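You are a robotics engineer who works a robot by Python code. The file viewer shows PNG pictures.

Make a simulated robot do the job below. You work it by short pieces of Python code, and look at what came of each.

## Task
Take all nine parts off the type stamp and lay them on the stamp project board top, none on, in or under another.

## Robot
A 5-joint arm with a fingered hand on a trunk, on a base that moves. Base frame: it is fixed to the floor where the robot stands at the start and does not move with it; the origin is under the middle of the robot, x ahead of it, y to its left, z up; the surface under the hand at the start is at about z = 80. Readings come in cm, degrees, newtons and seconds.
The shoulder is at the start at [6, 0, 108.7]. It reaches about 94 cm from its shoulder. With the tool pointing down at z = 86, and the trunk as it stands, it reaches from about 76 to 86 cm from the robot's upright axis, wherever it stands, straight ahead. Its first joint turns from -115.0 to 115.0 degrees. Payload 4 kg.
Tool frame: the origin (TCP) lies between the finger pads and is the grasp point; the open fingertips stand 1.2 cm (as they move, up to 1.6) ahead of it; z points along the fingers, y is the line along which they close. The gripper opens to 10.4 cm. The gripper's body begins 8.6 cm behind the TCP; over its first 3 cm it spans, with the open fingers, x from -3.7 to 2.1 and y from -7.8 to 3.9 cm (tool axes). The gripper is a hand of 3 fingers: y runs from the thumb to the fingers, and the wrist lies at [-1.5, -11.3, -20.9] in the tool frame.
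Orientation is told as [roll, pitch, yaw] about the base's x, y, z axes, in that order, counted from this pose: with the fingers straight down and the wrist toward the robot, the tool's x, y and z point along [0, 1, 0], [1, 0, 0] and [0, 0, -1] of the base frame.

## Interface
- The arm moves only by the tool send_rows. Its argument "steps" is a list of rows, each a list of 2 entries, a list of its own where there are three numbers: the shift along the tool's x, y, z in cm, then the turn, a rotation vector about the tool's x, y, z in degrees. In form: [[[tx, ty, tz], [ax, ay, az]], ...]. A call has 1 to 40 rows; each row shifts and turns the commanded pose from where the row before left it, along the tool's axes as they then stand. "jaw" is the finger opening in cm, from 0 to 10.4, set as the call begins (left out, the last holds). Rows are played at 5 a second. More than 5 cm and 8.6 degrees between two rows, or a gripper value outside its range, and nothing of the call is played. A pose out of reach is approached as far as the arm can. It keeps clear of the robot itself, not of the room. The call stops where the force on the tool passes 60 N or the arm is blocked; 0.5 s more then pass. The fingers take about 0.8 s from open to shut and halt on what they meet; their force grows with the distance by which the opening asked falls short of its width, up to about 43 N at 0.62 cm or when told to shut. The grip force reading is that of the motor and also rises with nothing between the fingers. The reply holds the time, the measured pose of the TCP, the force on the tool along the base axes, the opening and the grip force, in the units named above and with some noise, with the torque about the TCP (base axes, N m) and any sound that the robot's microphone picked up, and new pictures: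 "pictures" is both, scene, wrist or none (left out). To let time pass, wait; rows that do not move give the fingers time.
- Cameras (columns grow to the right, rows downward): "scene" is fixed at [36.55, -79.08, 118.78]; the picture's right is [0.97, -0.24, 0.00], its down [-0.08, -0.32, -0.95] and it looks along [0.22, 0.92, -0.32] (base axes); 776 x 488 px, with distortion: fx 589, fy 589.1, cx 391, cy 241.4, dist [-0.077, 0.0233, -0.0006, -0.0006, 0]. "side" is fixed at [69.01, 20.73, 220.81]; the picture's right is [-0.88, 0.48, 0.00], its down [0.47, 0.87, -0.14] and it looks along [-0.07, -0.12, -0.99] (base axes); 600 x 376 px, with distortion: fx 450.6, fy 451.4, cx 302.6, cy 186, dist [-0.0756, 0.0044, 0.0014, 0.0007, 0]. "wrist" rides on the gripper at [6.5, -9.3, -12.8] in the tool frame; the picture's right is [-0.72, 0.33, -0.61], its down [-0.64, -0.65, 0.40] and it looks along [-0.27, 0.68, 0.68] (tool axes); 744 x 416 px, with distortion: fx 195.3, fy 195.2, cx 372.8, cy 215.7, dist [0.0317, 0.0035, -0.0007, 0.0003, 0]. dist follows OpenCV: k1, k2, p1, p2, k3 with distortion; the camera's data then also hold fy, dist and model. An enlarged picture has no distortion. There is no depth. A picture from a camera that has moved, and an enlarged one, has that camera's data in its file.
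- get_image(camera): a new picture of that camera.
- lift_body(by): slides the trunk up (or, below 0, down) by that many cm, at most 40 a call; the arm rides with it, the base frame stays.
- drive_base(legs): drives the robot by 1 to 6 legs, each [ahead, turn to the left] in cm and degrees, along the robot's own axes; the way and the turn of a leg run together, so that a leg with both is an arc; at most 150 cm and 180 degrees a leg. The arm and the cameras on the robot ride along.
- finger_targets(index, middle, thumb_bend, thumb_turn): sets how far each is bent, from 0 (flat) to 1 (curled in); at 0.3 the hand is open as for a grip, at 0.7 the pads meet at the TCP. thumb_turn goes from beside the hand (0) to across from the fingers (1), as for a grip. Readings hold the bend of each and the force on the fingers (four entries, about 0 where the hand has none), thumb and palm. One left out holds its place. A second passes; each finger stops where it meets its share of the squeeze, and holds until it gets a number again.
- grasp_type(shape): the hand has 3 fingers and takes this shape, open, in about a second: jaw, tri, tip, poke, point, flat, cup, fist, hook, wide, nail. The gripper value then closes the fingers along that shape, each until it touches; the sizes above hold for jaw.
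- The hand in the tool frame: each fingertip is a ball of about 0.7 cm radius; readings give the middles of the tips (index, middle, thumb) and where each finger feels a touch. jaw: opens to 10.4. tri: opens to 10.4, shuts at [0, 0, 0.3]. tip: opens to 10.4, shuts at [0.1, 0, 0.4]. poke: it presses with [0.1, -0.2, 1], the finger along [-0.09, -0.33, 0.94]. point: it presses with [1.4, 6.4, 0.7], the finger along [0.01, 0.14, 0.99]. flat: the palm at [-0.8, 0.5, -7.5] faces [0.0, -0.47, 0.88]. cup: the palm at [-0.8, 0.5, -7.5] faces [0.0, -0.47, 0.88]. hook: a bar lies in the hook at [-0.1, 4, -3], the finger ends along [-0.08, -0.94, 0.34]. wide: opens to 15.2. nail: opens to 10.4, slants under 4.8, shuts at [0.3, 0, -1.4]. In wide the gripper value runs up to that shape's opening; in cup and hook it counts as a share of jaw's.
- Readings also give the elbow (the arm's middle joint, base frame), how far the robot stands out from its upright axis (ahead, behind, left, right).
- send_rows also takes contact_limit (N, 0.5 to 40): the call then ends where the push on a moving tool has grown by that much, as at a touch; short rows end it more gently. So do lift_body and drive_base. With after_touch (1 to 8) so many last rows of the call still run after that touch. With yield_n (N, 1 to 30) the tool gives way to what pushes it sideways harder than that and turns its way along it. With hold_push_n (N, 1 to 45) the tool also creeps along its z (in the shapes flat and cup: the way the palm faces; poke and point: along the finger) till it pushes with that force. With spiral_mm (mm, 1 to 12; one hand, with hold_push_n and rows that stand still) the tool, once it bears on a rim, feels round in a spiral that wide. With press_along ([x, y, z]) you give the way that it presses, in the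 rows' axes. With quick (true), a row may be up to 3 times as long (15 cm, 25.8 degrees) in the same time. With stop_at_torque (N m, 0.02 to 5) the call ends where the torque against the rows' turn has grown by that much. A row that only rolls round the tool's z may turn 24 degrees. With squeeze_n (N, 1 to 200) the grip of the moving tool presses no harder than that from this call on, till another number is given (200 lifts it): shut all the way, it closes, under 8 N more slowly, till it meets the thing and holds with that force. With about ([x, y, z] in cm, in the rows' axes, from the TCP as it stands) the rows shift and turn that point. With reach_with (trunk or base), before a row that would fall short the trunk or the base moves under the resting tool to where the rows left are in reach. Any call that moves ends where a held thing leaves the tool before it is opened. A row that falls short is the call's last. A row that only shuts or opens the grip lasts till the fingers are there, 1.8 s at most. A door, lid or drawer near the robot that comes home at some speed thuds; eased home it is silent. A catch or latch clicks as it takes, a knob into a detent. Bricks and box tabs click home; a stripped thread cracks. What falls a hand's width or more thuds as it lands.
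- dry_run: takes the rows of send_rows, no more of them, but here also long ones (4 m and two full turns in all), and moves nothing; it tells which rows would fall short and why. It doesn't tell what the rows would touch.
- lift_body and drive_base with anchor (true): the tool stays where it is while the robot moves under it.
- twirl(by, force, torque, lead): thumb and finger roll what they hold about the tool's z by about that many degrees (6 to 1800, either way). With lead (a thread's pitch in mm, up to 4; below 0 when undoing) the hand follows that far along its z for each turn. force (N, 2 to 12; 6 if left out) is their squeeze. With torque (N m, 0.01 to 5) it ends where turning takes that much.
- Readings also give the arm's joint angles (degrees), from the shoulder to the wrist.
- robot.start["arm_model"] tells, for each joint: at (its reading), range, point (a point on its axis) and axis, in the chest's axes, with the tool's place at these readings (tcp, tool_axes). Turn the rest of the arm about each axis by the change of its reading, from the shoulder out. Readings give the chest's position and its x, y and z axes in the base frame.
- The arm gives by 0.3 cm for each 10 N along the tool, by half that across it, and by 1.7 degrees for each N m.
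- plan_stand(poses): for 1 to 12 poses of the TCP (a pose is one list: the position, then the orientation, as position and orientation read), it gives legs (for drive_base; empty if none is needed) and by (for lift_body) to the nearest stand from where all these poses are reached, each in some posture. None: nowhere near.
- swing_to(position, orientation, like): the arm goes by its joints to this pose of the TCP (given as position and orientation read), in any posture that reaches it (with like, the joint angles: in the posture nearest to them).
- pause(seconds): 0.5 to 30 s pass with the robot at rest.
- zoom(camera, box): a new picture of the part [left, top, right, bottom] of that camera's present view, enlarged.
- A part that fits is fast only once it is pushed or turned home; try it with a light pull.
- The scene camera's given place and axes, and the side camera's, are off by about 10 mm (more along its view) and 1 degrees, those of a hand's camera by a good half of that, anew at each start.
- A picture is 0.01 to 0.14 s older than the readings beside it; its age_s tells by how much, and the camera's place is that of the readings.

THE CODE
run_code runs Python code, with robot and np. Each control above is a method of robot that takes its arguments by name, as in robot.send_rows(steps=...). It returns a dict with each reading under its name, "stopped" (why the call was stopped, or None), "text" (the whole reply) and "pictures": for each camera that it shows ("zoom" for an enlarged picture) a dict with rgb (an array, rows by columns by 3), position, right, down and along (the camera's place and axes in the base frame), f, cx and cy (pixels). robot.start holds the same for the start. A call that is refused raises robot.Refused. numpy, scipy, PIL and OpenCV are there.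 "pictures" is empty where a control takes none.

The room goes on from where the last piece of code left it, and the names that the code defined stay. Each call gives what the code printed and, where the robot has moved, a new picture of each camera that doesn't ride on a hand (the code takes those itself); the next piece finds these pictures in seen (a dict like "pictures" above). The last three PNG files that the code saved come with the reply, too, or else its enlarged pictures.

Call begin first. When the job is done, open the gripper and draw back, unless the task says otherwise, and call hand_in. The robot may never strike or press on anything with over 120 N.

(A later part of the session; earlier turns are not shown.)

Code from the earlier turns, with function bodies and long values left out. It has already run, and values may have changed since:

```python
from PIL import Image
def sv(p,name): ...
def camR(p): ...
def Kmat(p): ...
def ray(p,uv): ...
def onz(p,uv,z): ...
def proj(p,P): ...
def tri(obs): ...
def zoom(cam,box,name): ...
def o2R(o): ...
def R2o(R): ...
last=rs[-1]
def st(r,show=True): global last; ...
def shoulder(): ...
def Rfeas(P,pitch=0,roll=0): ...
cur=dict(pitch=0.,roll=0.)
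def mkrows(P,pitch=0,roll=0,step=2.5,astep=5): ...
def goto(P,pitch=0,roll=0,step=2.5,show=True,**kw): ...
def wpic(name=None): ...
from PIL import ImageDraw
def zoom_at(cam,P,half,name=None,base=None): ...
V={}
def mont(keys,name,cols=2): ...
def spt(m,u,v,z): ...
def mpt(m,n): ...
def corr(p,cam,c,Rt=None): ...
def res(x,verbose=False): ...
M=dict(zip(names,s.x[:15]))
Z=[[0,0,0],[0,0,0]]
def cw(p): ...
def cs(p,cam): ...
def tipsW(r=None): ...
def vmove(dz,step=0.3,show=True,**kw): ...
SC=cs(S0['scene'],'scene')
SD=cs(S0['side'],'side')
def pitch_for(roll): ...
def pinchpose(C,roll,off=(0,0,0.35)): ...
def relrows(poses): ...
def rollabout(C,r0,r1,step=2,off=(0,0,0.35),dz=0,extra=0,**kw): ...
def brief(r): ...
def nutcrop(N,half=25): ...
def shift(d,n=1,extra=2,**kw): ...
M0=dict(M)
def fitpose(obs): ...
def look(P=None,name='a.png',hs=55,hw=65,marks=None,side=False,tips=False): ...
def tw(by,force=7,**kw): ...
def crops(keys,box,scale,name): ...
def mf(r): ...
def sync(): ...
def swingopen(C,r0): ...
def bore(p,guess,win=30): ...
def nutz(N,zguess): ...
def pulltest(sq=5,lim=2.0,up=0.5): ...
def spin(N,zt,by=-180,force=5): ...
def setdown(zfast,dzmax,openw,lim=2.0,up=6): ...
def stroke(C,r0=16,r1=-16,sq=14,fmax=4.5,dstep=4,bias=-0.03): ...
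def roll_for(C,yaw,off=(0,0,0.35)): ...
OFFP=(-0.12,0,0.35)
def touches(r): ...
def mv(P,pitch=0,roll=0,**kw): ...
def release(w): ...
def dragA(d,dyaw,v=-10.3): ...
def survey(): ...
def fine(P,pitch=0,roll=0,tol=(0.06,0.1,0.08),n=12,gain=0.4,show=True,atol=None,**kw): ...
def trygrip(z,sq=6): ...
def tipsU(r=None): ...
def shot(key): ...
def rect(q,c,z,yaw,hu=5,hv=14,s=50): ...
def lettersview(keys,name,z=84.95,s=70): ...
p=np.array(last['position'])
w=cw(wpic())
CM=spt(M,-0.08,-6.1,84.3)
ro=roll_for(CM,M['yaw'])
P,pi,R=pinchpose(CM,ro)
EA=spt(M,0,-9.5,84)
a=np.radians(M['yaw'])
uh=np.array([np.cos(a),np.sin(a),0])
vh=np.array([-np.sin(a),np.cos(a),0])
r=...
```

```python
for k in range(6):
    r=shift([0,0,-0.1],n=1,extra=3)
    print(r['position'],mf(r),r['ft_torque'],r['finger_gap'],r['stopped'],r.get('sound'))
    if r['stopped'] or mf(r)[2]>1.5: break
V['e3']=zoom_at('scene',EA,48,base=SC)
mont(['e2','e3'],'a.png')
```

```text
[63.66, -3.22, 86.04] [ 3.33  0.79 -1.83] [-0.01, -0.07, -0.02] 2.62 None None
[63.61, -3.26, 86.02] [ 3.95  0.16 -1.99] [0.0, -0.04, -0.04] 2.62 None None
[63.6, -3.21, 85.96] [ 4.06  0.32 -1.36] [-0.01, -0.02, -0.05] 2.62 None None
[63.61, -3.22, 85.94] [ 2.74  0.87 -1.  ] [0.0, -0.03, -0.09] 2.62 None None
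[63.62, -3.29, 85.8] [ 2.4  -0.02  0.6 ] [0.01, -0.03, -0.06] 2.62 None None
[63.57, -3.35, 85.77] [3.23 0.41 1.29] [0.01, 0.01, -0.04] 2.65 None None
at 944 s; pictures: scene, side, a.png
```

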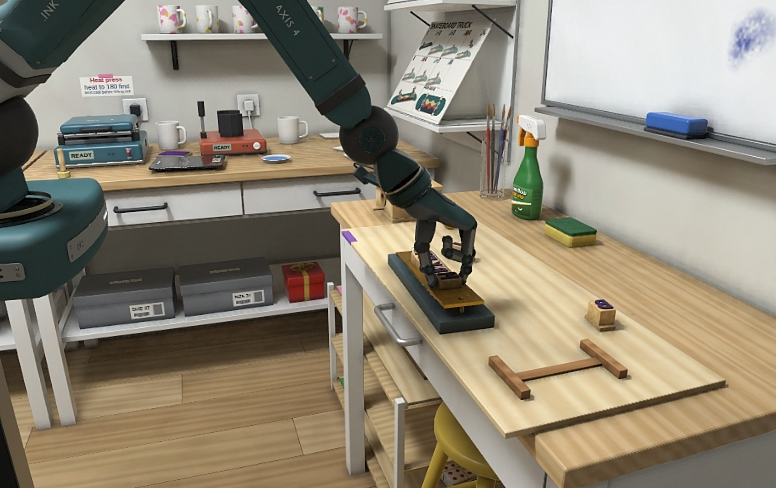

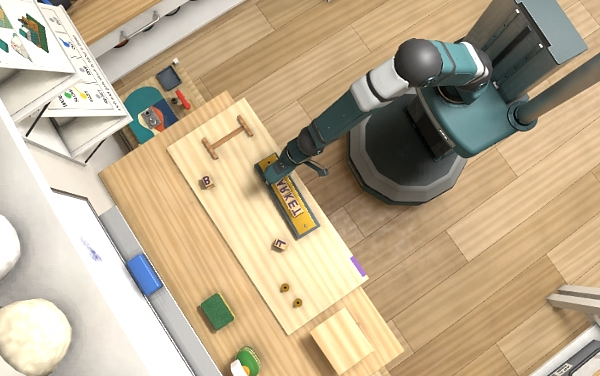

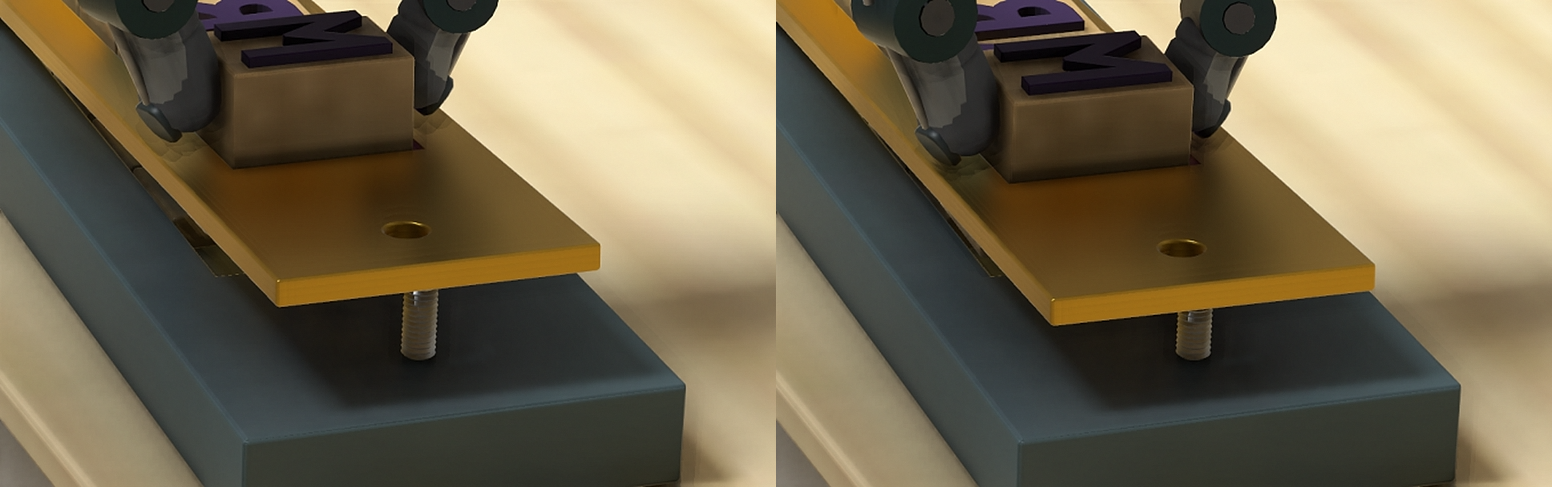

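```python
for k in range(3):
    r=shift(0.07*uh,n=1,extra=3)
    print(r['position'],mf(r),r['finger_gap'])
    if mf(r)[0]<1.0: break
r=st(robot.send_rows(steps=[Z]*4,jaw=0,squeeze_n=3),False);brief(r)
release(4.6)
V['e4']=zoom_at('scene',EA,48,base=SC)
mont(['e3','e4'],'a.png')
look(spt(M,0,-2,84),hs=80,hw=150,name='b.png')
```

```text
[63.57, -3.34, 85.76] [2.58 0.76 1.2 ] 2.65
[63.6, -3.33, 85.74] [1.26 0.92 1.93] 2.65
[63.8, -3.24, 85.72] [-0.12  0.85  2.29] 2.67
P [63.85, -3.24, 85.72] O [-5.1, -0.2, 2.4] F [0.84, 0.3, 2.58] T [-0.01, -0.12, -0.02] ff [7.9, 0.1, 0.0, 0.1, 3.0, 0.0] tips [-0.03, 2.18, 0.38] [-0.11, -2.37, 0.25] touch [[0.1, 1.86, 0.7], None, [0.01, -1.63, 0.28]] None
at 950 s; pictures: scene, side, a.png, b.png
```

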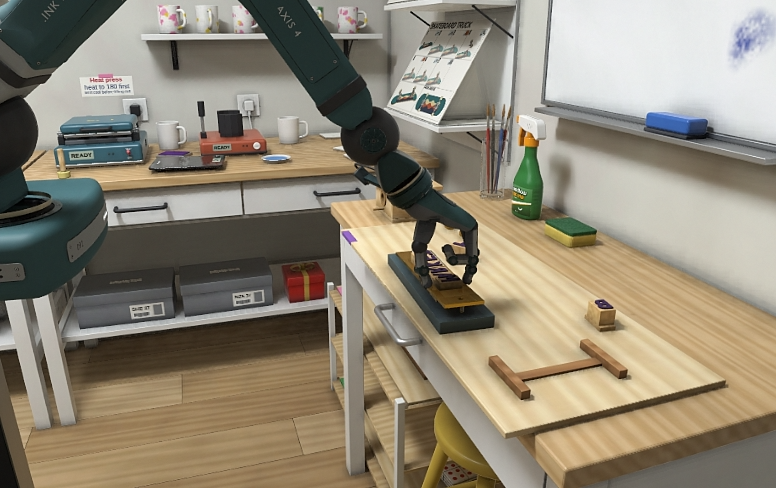

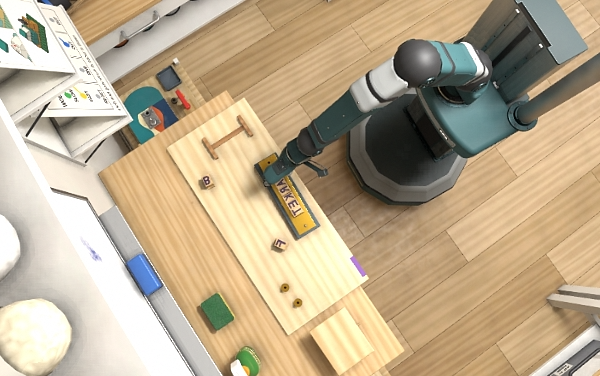

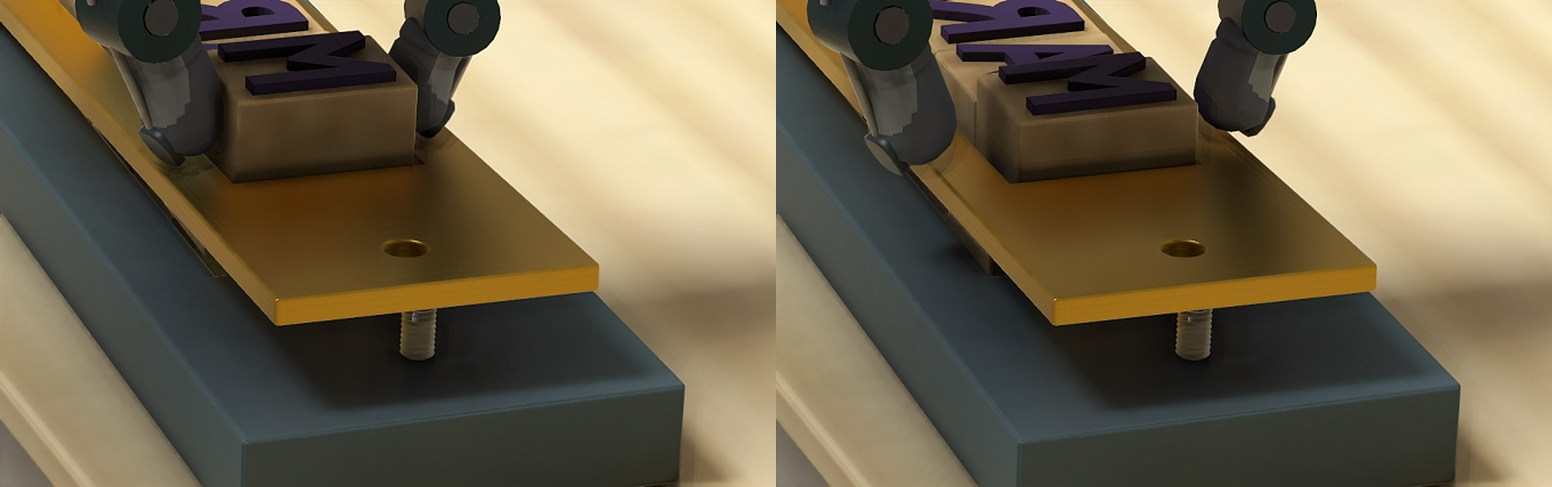

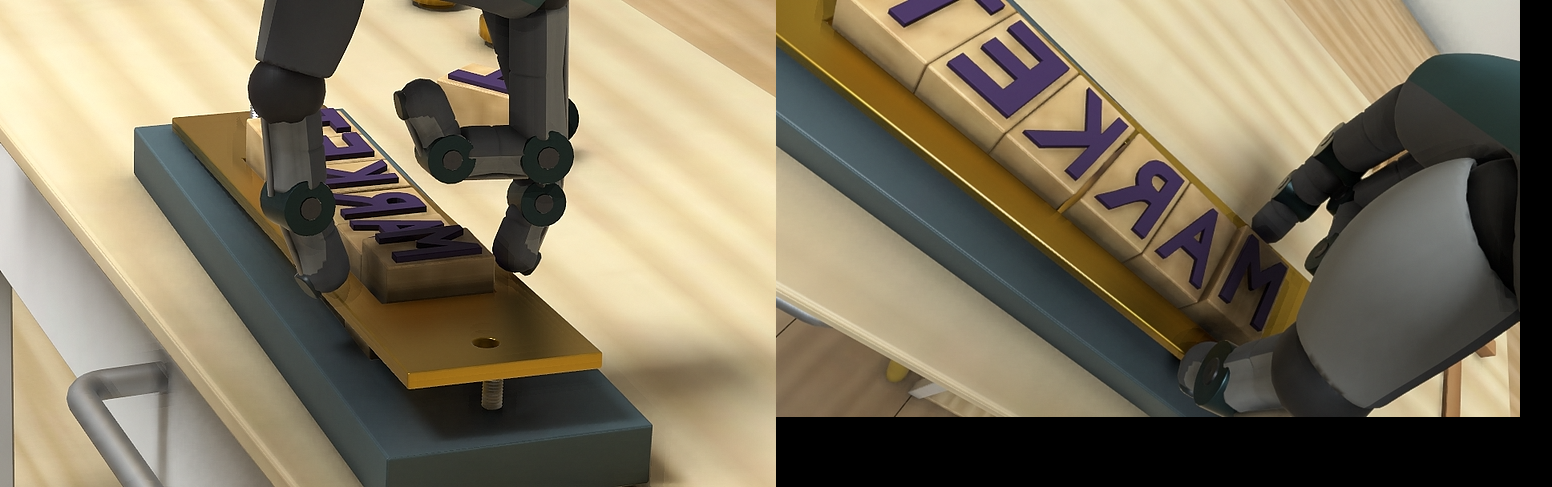

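```python
sync();p=np.array(last['position']);mv(p+[0,0,1.0],cur['pitch'],cur['roll'],step=0.25,contact_limit=3);mv(p+[0,0,5.5],cur['pitch'],cur['roll'],step=0.8,contact_limit=4)
st(robot.grasp_type(shape='jaw'),False)
CP=spt(M,-0.2,0.0,83.7)
ro=roll_for(CP,1.75,OFFP);P,pi,R=pinchpose(CP,ro,OFFP);print(ro,P)
mv(P+[0,0,6.5],pi,ro,jaw=7.0);mv(P+[0,0,2],pi,ro,step=0.8,contact_limit=3);fine(P+[0,0,2],pi,ro,tol=0.15,show=False)
mv(P+[0,0,0.15],pi,ro,step=0.25,contact_limit=3)
fine(P,pi,ro,contact_limit=3,tol=(0.1,0.1,0.05),atol=0.35,n=30)
look(CP,hs=60,hw=100,name='a.png',tips=True)
print(tipsU())
```

```text
-0.4706219769817732 [63.67  2.92 84.05]
fine 7 True [63.65, 2.87, 84.02] [-0.3, -0.3, 1.8]
[[ 3.96  0.62 83.64]
 [ 3.91 -1.04 83.61]
 [-4.53  0.17 83.73]]
at 969 s; pictures: scene, side, a.png
```

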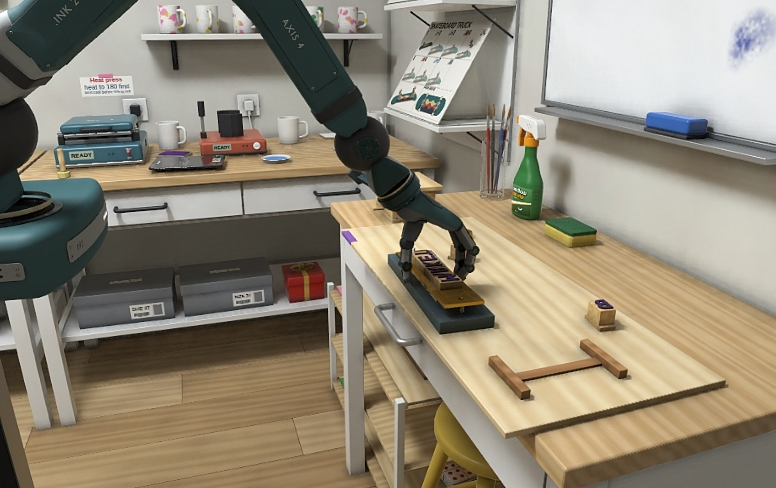

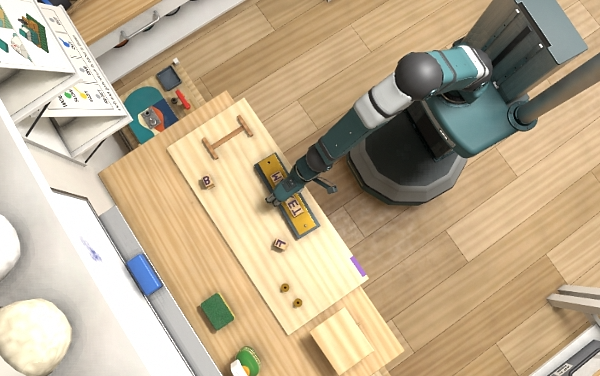

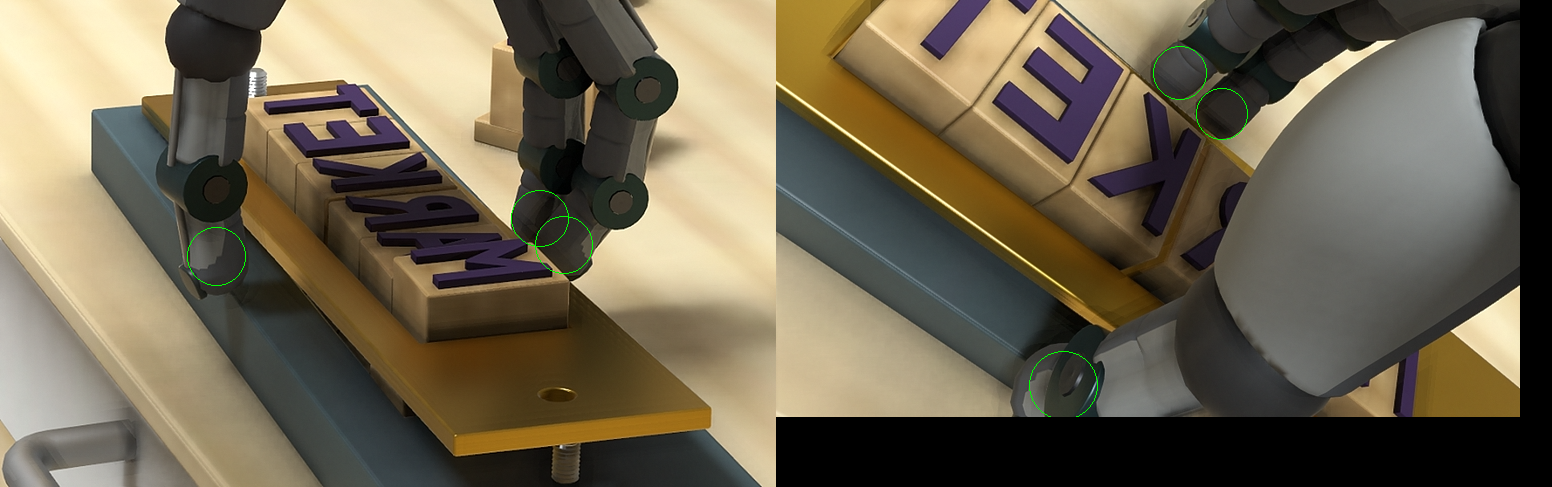

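```python
r=st(robot.send_rows(steps=[Z]*4,jaw=6.1),False);brief(r);print(tipsU())
r=st(robot.send_rows(steps=[Z]*7,jaw=0,squeeze_n=7),False);brief(r);print(r['finger_gap'],r['finger_force'],tipsU(),touches(r))
look(CP,hs=60,hw=100,name='a.png')
```

```text
P [63.65, 2.87, 84.02] O [-0.3, -0.3, 1.8] F [-0.05, -0.16, -0.07] T [-0.02, -0.01, -0.03] ff [0.0, 0.0, 0.0, 0.1, 0.1, 0.0] tips [0.63, 3.74, 0.47] [0.04, -3.74, 0.28] touch None None
[[ 3.53  0.65 83.57]
 [ 3.43 -1.05 83.66]
 [-3.96  0.17 83.72]]
P [63.59, 3.0, 84.04] O [-0.3, -0.3, 1.8] F [1.23, -0.05, -0.06] T [-0.02, -0.02, -0.02] ff [4.4, 2.9, 0.0, 0.1, 5.8, 0.0] tips [0.52, 3.37, 0.36] [0.02, -3.51, 0.27] touch [[0.64, 2.91, 0.38], [-1.11, 2.94, 0.34], [-0.02, -2.9, 0.3]] None
5.39 7.0 [[ 3.1   0.68 83.69]
 [ 3.09 -0.85 83.69]
 [-3.79  0.28 83.75]] [[0.12, -0.46, 0.02], [-0.1, -0.44, -0.03], [-0.04, 0.61, 0.03]]
at 972 s; pictures: scene, side, a.png
```

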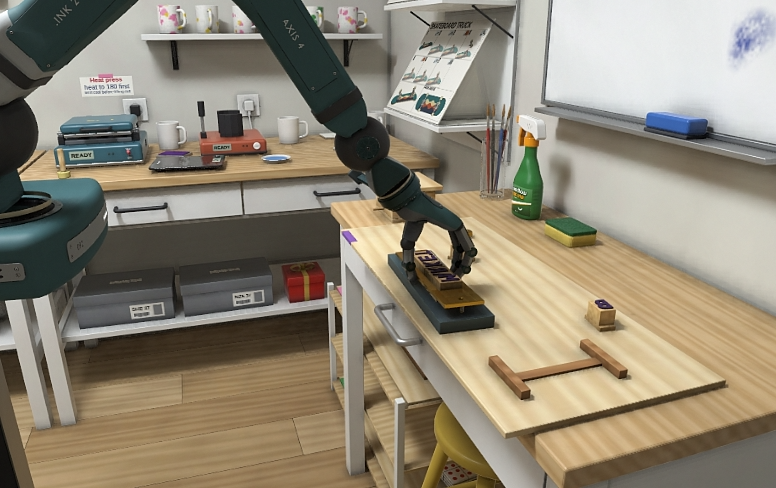

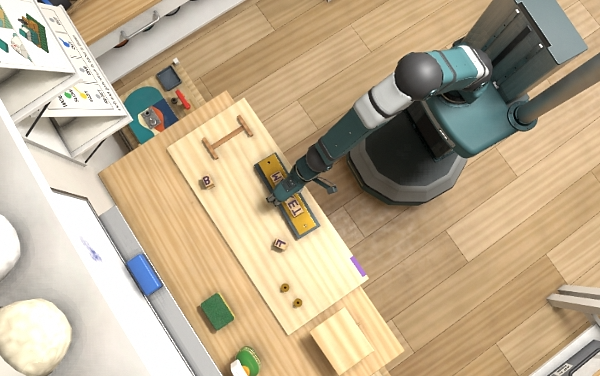

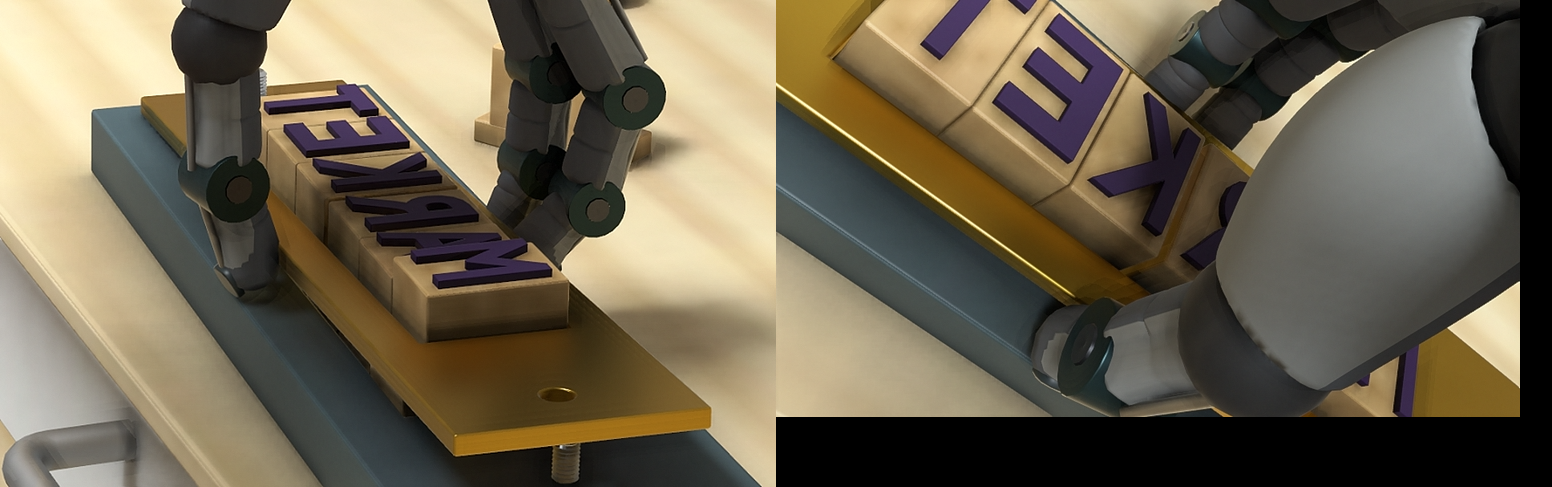

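```python
r=st(robot.send_rows(steps=[Z]*5,jaw=0,squeeze_n=13),False);brief(r)
for k in range(5):
    r=shift(np.array([0,0,0.2])+(0.07*uh if k in(1,2,3) else 0),n=2,extra=2)
    print(r['position'],mf(r),r['ft_torque'],r['finger_gap'],r['finger_force'],touches(r),r['stopped'],r.get('sound'))
    if r['stopped'] or mf(r)[2]<-7: break
look(spt(M,0,-1,84.5),hs=80,hw=150,name='a.png')
```

```text
P [63.59, 3.03, 84.02] O [-0.3, -0.2, 1.9] F [1.62, 0.09, -0.12] T [-0.03, -0.01, 0.06] ff [7.9, 5.3, 0.0, 0.1, 13.1, 0.0] tips [0.59, 3.31, 0.38] [0.02, -3.51, 0.27] touch [[0.6, 2.89, 0.39], [-1.07, 2.94, 0.41], [-0.04, -3.04, 0.39]] None
[63.79, 2.97, 84.03] [ 0.12 -0.17 -3.17] [0.01, 0.0, 0.07] 5.16 12.8 [[0.02, -0.59, 0.0], [-0.05, -0.41, 0.09], [-0.04, 0.49, 0.04]] None None
[63.78, 3.0, 84.34] [ 0.22  0.18 -3.39] [0.03, 0.01, 0.05] 5.16 12.5 [[-0.06, -0.49, 0.04], [0.01, -0.45, 0.02], [-0.01, 0.49, -0.06]] None None
[63.87, 3.0, 84.37] [ 0.21 -0.13 -3.9 ] [-0.02, -0.01, 0.06] 5.12 12.6 [[0.01, -0.47, 0.05], [0.08, -0.44, 0.06], [-0.06, 0.54, 0.1]] None None
[63.96, 3.16, 84.51] [-1.18  0.08 -4.23] [0.02, -0.03, 0.06] 5.12 13.1 [[0.05, -0.39, -0.01], [0.01, -0.35, 0.0], [-0.02, 0.47, 0.01]] None None
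[64.14, 2.96, 84.85] [-0.54  0.05 -4.16] [0.03, -0.01, 0.08] 5.12 13.1 [[0.02, -0.39, 0.0], [0.0, -0.42, -0.01], [-0.07, 0.5, 0.0]] None None
at 978 s; pictures: scene, side, a.png
```

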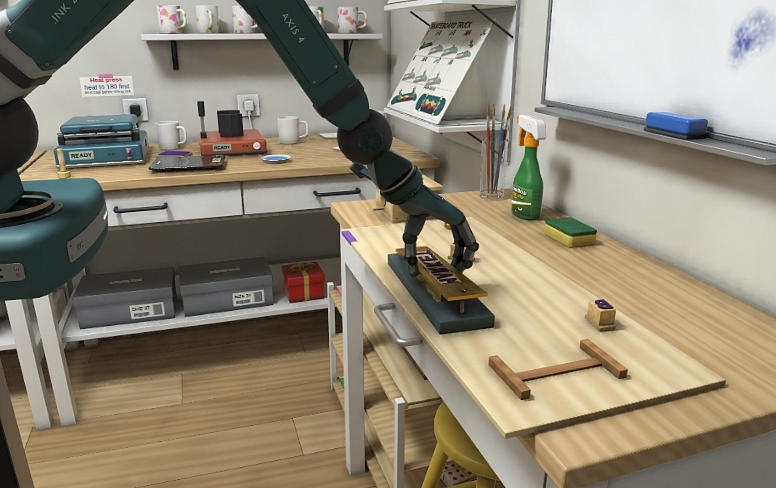

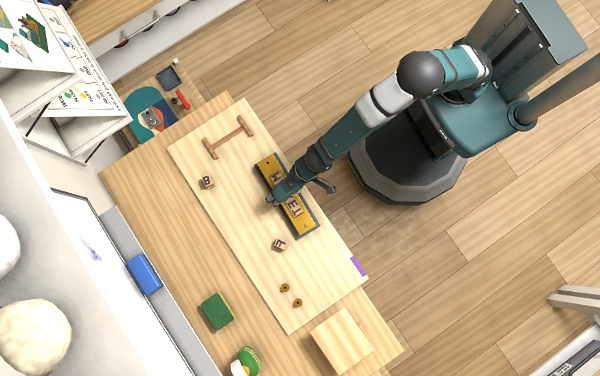

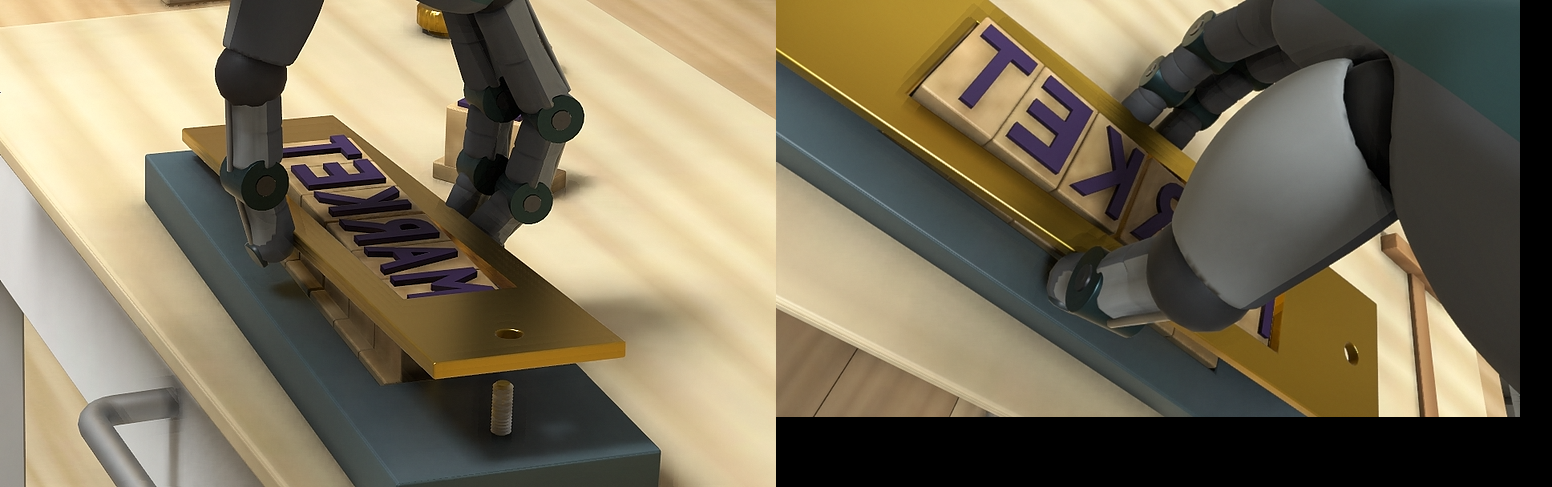

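```python
for k in range(8):
    r=shift(np.array([0,0,0.25])+(-0.06*uh if k<2 else 0),n=2,extra=2)
    print(r['position'],mf(r),r['ft_torque'],r['finger_gap'],r['finger_force'],r['stopped'],r.get('sound'))
    if r['stopped'] or mf(r)[2]<-6.5: break
look(spt(M,0,-1,85),hs=80,hw=150,name='a.png')
```

```text
[63.98, 3.12, 85.17] [-0.38 -0.13 -4.14] [0.0, 0.0, 0.05] 5.12 12.6 None None
[63.91, 2.97, 85.36] [ 0.28 -0.2  -3.72] [0.02, -0.01, 0.0] 5.12 13.2 None None
[63.92, 3.02, 85.49] [-0.57 -0.28 -4.12] [0.01, 0.01, 0.0] 5.11 12.4 None None
[63.83, 3.1, 85.88] [-0.08  0.14 -3.57] [-0.01, 0.0, 0.02] 5.11 13.2 None None
[63.85, 3.0, 86.19] [ 0.38 -0.08 -3.93] [0.01, 0.0, 0.02] 5.11 13.2 None None
[63.98, 2.99, 86.42] [-0.03  0.28 -4.2 ] [0.01, 0.02, -0.02] 5.11 12.9 None None
[63.99, 3.02, 86.61] [-0.06 -0.01 -3.57] [0.0, 0.0, -0.01] 5.11 13.2 None None
[63.91, 3.15, 86.94] [-0.23  0.06 -3.58] [0.05, -0.02, 0.03] 5.11 12.7 None None
at 985 s; pictures: scene, side, a.png
```

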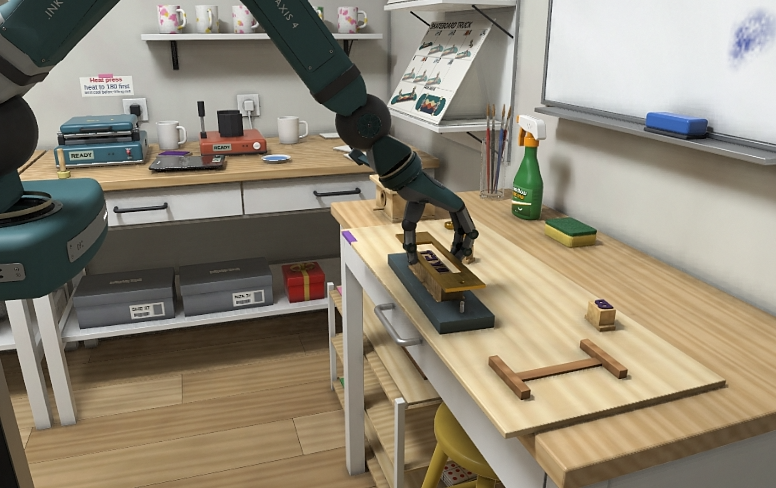

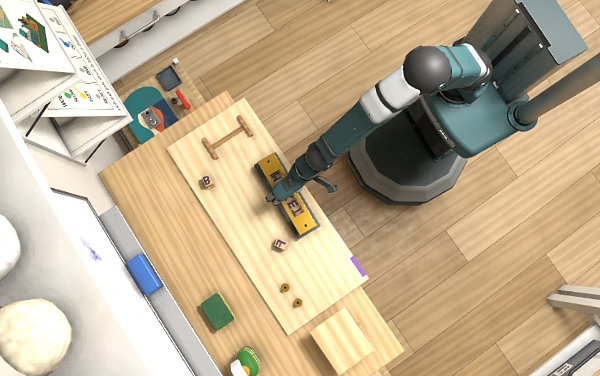

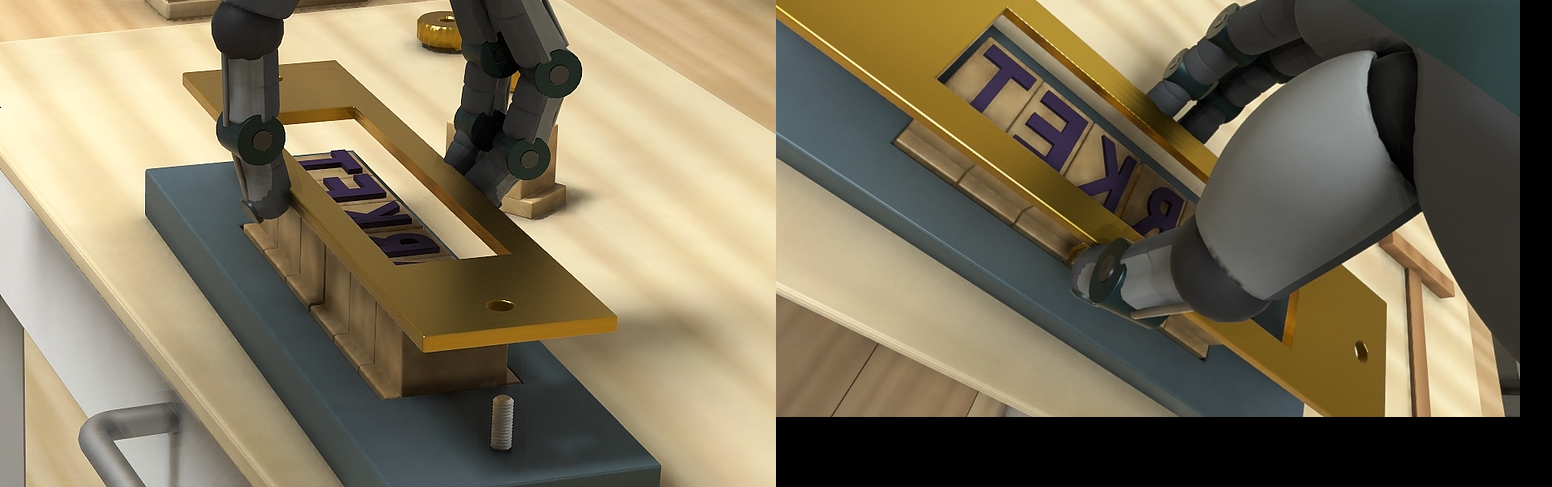

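```python
vmove(1.2,0.3);sync()
def boardmap(name,z=81.5,extra=None):
    ims=None
    s=14;acc=np.zeros((40*s,80*s,3),np.uint8)
    for cy in (-20,4,28):
        q=cs(zoom_at('side',[72,cy,81],120,base=SD),'side')
        im=rect(q,(72,4),z,0,20,40,s)[:40*s,:80*s]
        ys=44-np.arange(80*s)/s
        m=(im.sum(2)>0)&((np.abs(ys-cy)<=12.01)[None,:]|(acc.sum(2)==0));acc[m]=im[m]
    im=Image.fromarray(acc);d=ImageDraw.Draw(im)
    f=lambda x,y:((44-y)*s,(92-x)*s)
    for x in range(55,92,5): d.text((2,f(x,0)[1]-5),str(x),fill='blue')
    for y in range(-35,44,5): d.text((f(0,y)[0]-6,2),str(y),fill='blue')
    for x in range(55,92,5):
        for y in range(-35,44,5): u,v=f(x,y);d.ellipse([u-1,v-1,u+1,v+1],fill='blue')
    for poly in extra or []: d.line([f(*p[:2]) for p in list(poly)+[poly[0]]],fill='red')
    im.save(name)
def box(c,yaw,hu,hv):
    m=dict(cx=c[0],cy=c[1],yaw=yaw);return [spt(m,a*hu,b*hv,0) for a,b in ((1,1),(1,-1),(-1,-1),(-1,1))]
boardmap('a.png',81.3,[box((79.5,4),1.5,2.86,12.72),box((M0['cx'],M0['cy']),M0['yaw'],3.96,13.4)])
```

```text
t 986.3 P [63.84, 3.2, 88.07] O [-0.2, -0.2, 1.8] F [-0.2, -0.7, -3.8] gap 5.11 ff 12.6 stop None
at 986 s; pictures: scene, side, a.png
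```

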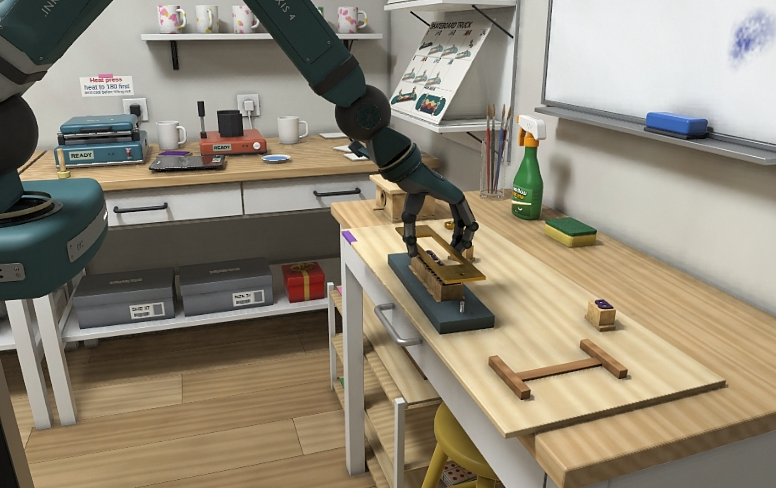

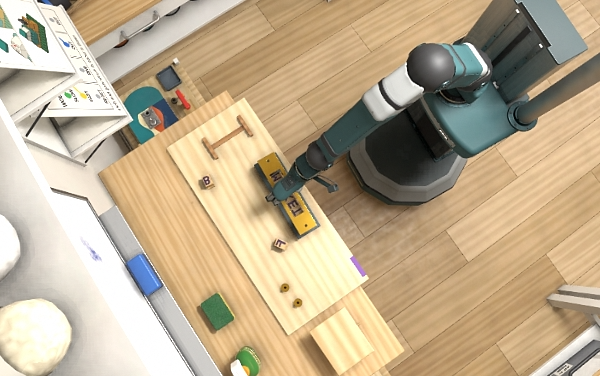

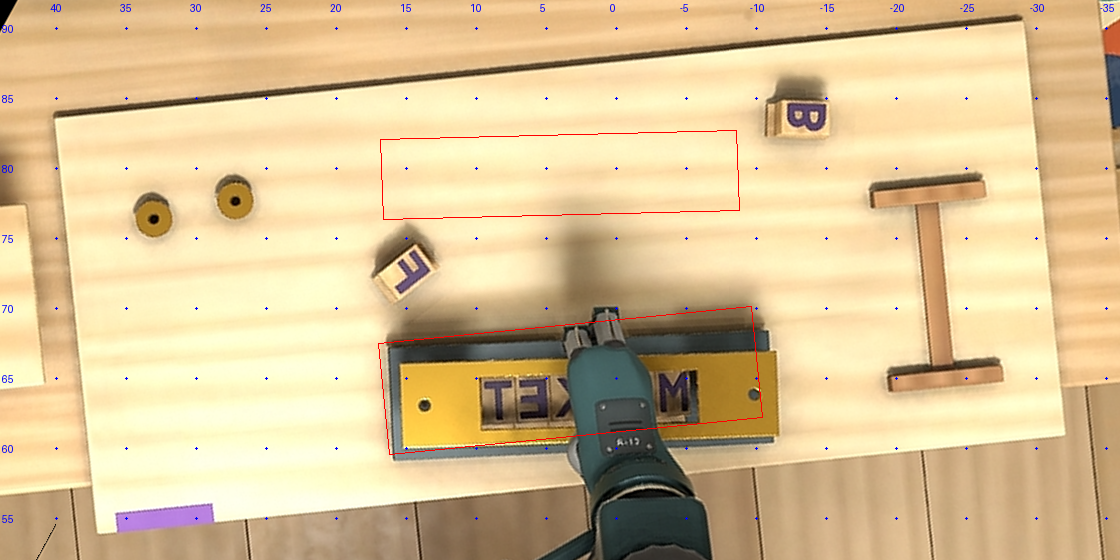

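```python
r=mv([80,5.5,88],0,0,step=0.8);print(r['position'],mf(r),r['finger_gap'])
if not r['stopped']:
    r=mv([80,5.5,84.5],pitch_for(4.5),4.5,step=0.4,contact_limit=3);print(r['position'],r['orientation'],mf(r),r['finger_gap'])
look(np.array(last['position']),hs=90,hw=150,name='a.png')
```

```text
[79.98, 5.21, 88.13] [-0.2  0.4 -3.5] 5.11
[79.92, 5.47, 84.43] [2.6, -0.3, -0.4] [ 0.9 -0.2 -4. ] 5.18
at 993 s; pictures: scene, side, a.png
```

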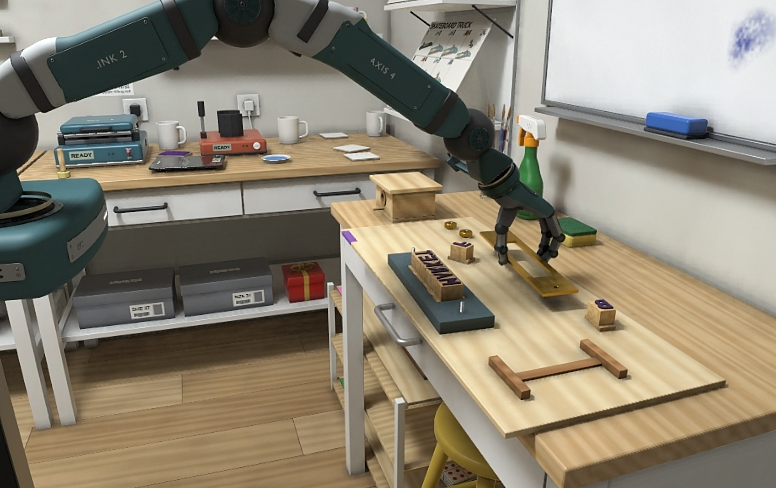

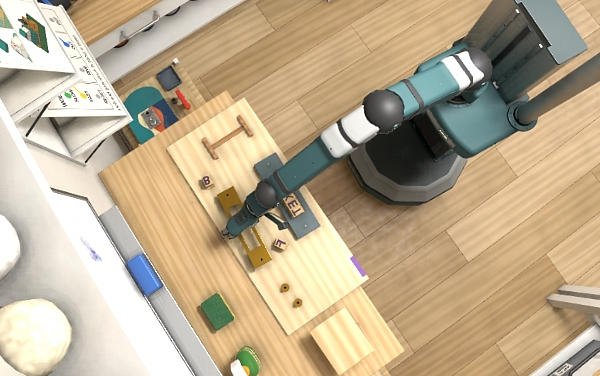

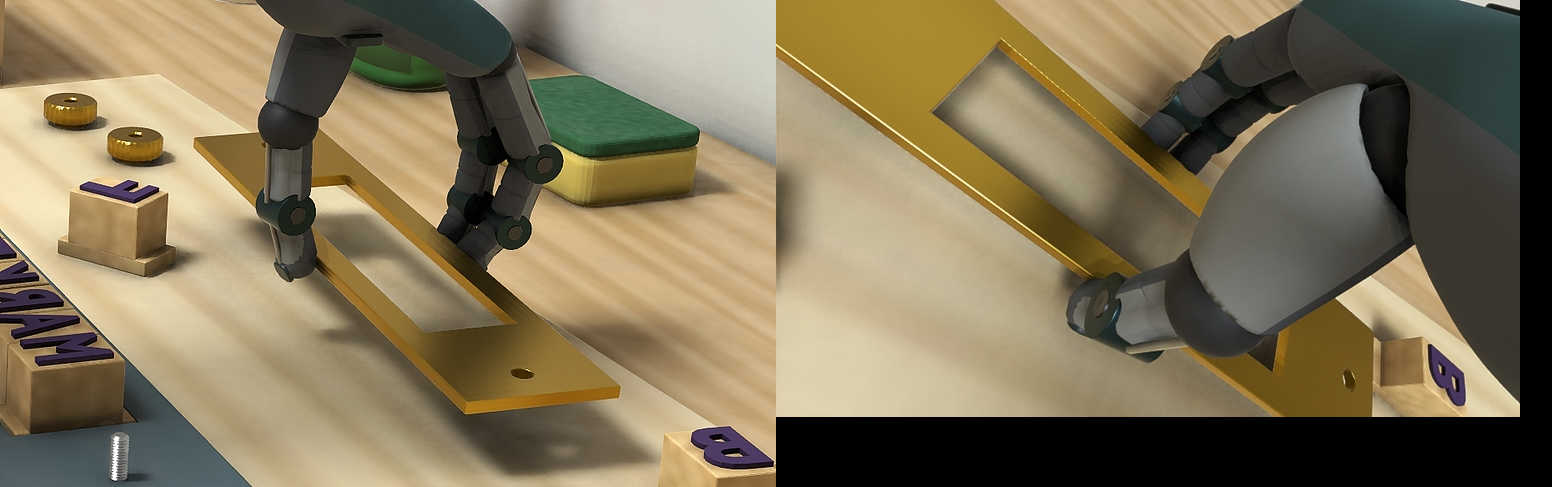

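```python
r=vmove(-1.7,0.25,contact_limit=3)
if not r['stopped']: r=vmove(-1.1,0.08,contact_limit=2)
brief(r)
if r['stopped'] and r['position'][2]<82.5:
    for sq in (6,3,1.5):
        r=st(robot.send_rows(steps=[Z]*4,jaw=0,squeeze_n=sq),False);print(sq,r['finger_gap'],mf(r),touches(r),r['stopped'],r.get('sound'))
        if r['stopped'] or mf(r)[2]>0.5 and r['finger_gap']<5.2: break
    r=st(robot.send_rows(steps=[Z]*4,jaw=7.0),False);print(r.get('sound'));st(robot.pause(seconds=1),False)
    look(np.array(last['position']),hs=90,hw=150,name='a.png')
    sync();p=np.array(last['position']);mv(p+[0,0,2],cur['pitch'],cur['roll'],step=0.4,contact_limit=3);mv([76,0,92])
```

```text
t 995.2 P [79.99, 5.53, 82.7] O [2.6, -0.3, -0.4] F [1.0, 0.5, -4.9] gap 5.17 ff 12.6 stop None
t 998.1 P [80.0, 5.66, 82.01] O [2.6, -0.3, -0.4] F [0.0, 0.3, -1.5] gap 5.18 ff 13.5 stop stopped in row 12: the force on the tool changed by as much as was asked; the commanded pose now lies on the row's line, as far along as the tool got
P [80.0, 5.66, 82.01] O [2.6, -0.3, -0.4] F [0.0, 0.3, -1.5] T [-0.01, -0.04, 0.03] ff [7.7, 6.3, 0.0, 0.0, 12.3, 0.0] tips [0.63, 3.29, 0.4] [0.02, -3.51, 0.33] touch [[0.64, 2.8, 0.42], [-1.3, 2.95, 0.53], [0.05, -2.98, 0.28]] stopped in row 12: the force on the tool changed by as much as was asked; the commanded pose now lies on the row's line, as far along as the tool got
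6 5.29 [-0.11  0.86 -1.9 ] [[-0.06, -0.39, 0.04], [-0.26, -0.43, 0.49], [-0.06, 0.53, -0.02]] None None
3 4.8 [-0.52  0.55  0.4 ] [None, [-0.15, -0.27, 0.65], [-0.05, 0.11, 0.69]] None None
1.5 4.58 [ 0.14 -0.26  2.62] [None, [-0.05, -0.31, 0.69], [-0.1, -0.11, 0.83]] None None
None
at 1008 s; pictures: scene, side, a.png
```

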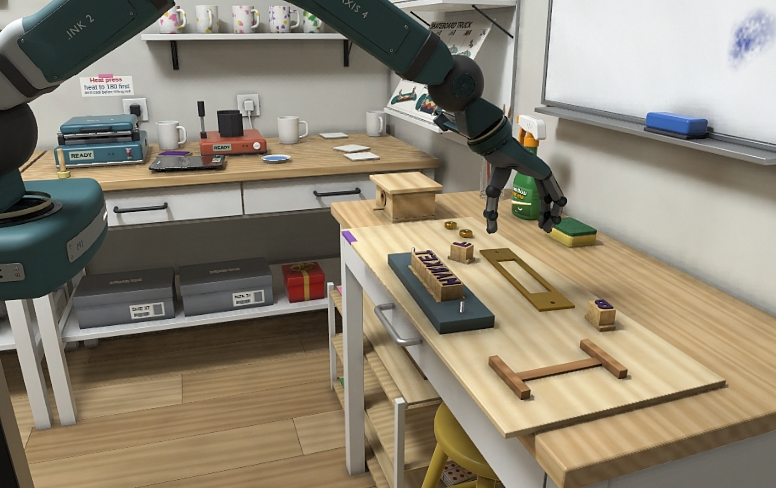

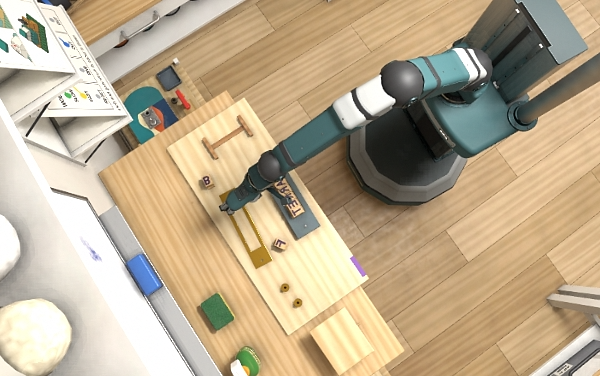

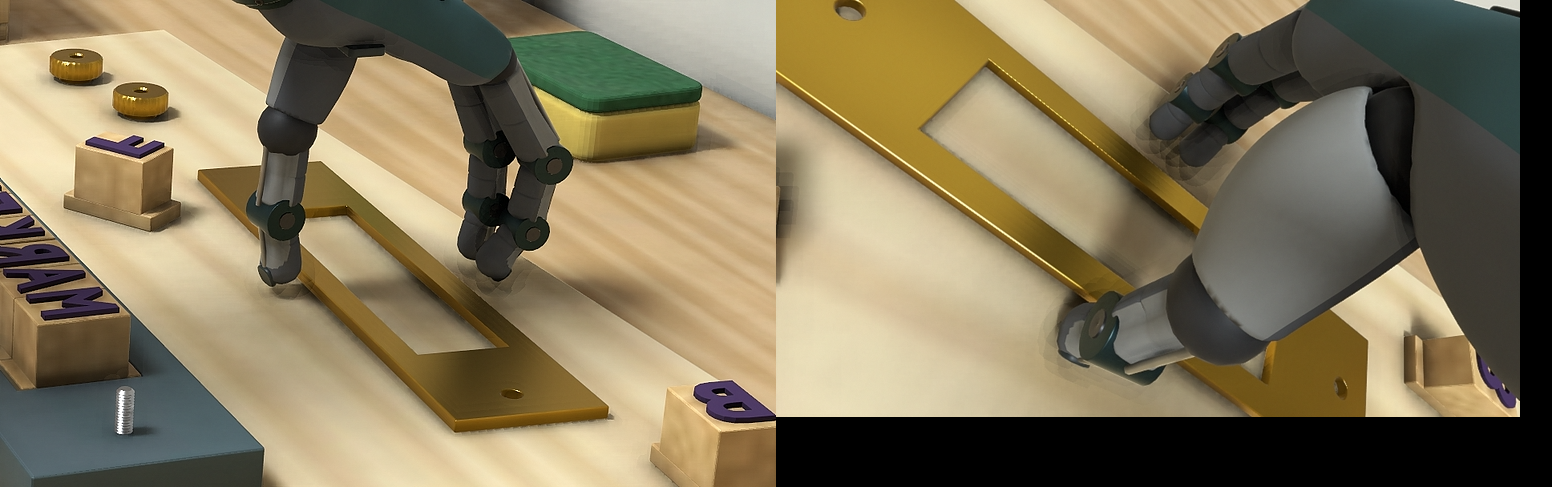

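```python
st(robot.grasp_type(shape='tip'),False)
def lsurvey(name='a.png'):
    mv([65,-4,92.5],0,0,jaw=4.8);st(robot.pause(seconds=0.5),False)
    w=cw(wpic());V['q1']=cw(zoom_at('wrist',spt(M,0,0,84.9),130,base=w))
    mv([67,-1,93],0,0);st(robot.pause(seconds=0.5),False)
    w=cw(wpic());V['q2']=cw(zoom_at('wrist',spt(M,0,0,84.9),130,base=w))
    lettersview(['q1','q2'],name)
lsurvey()
```

```text
at 1012 s; pictures: scene, side, a.png
```

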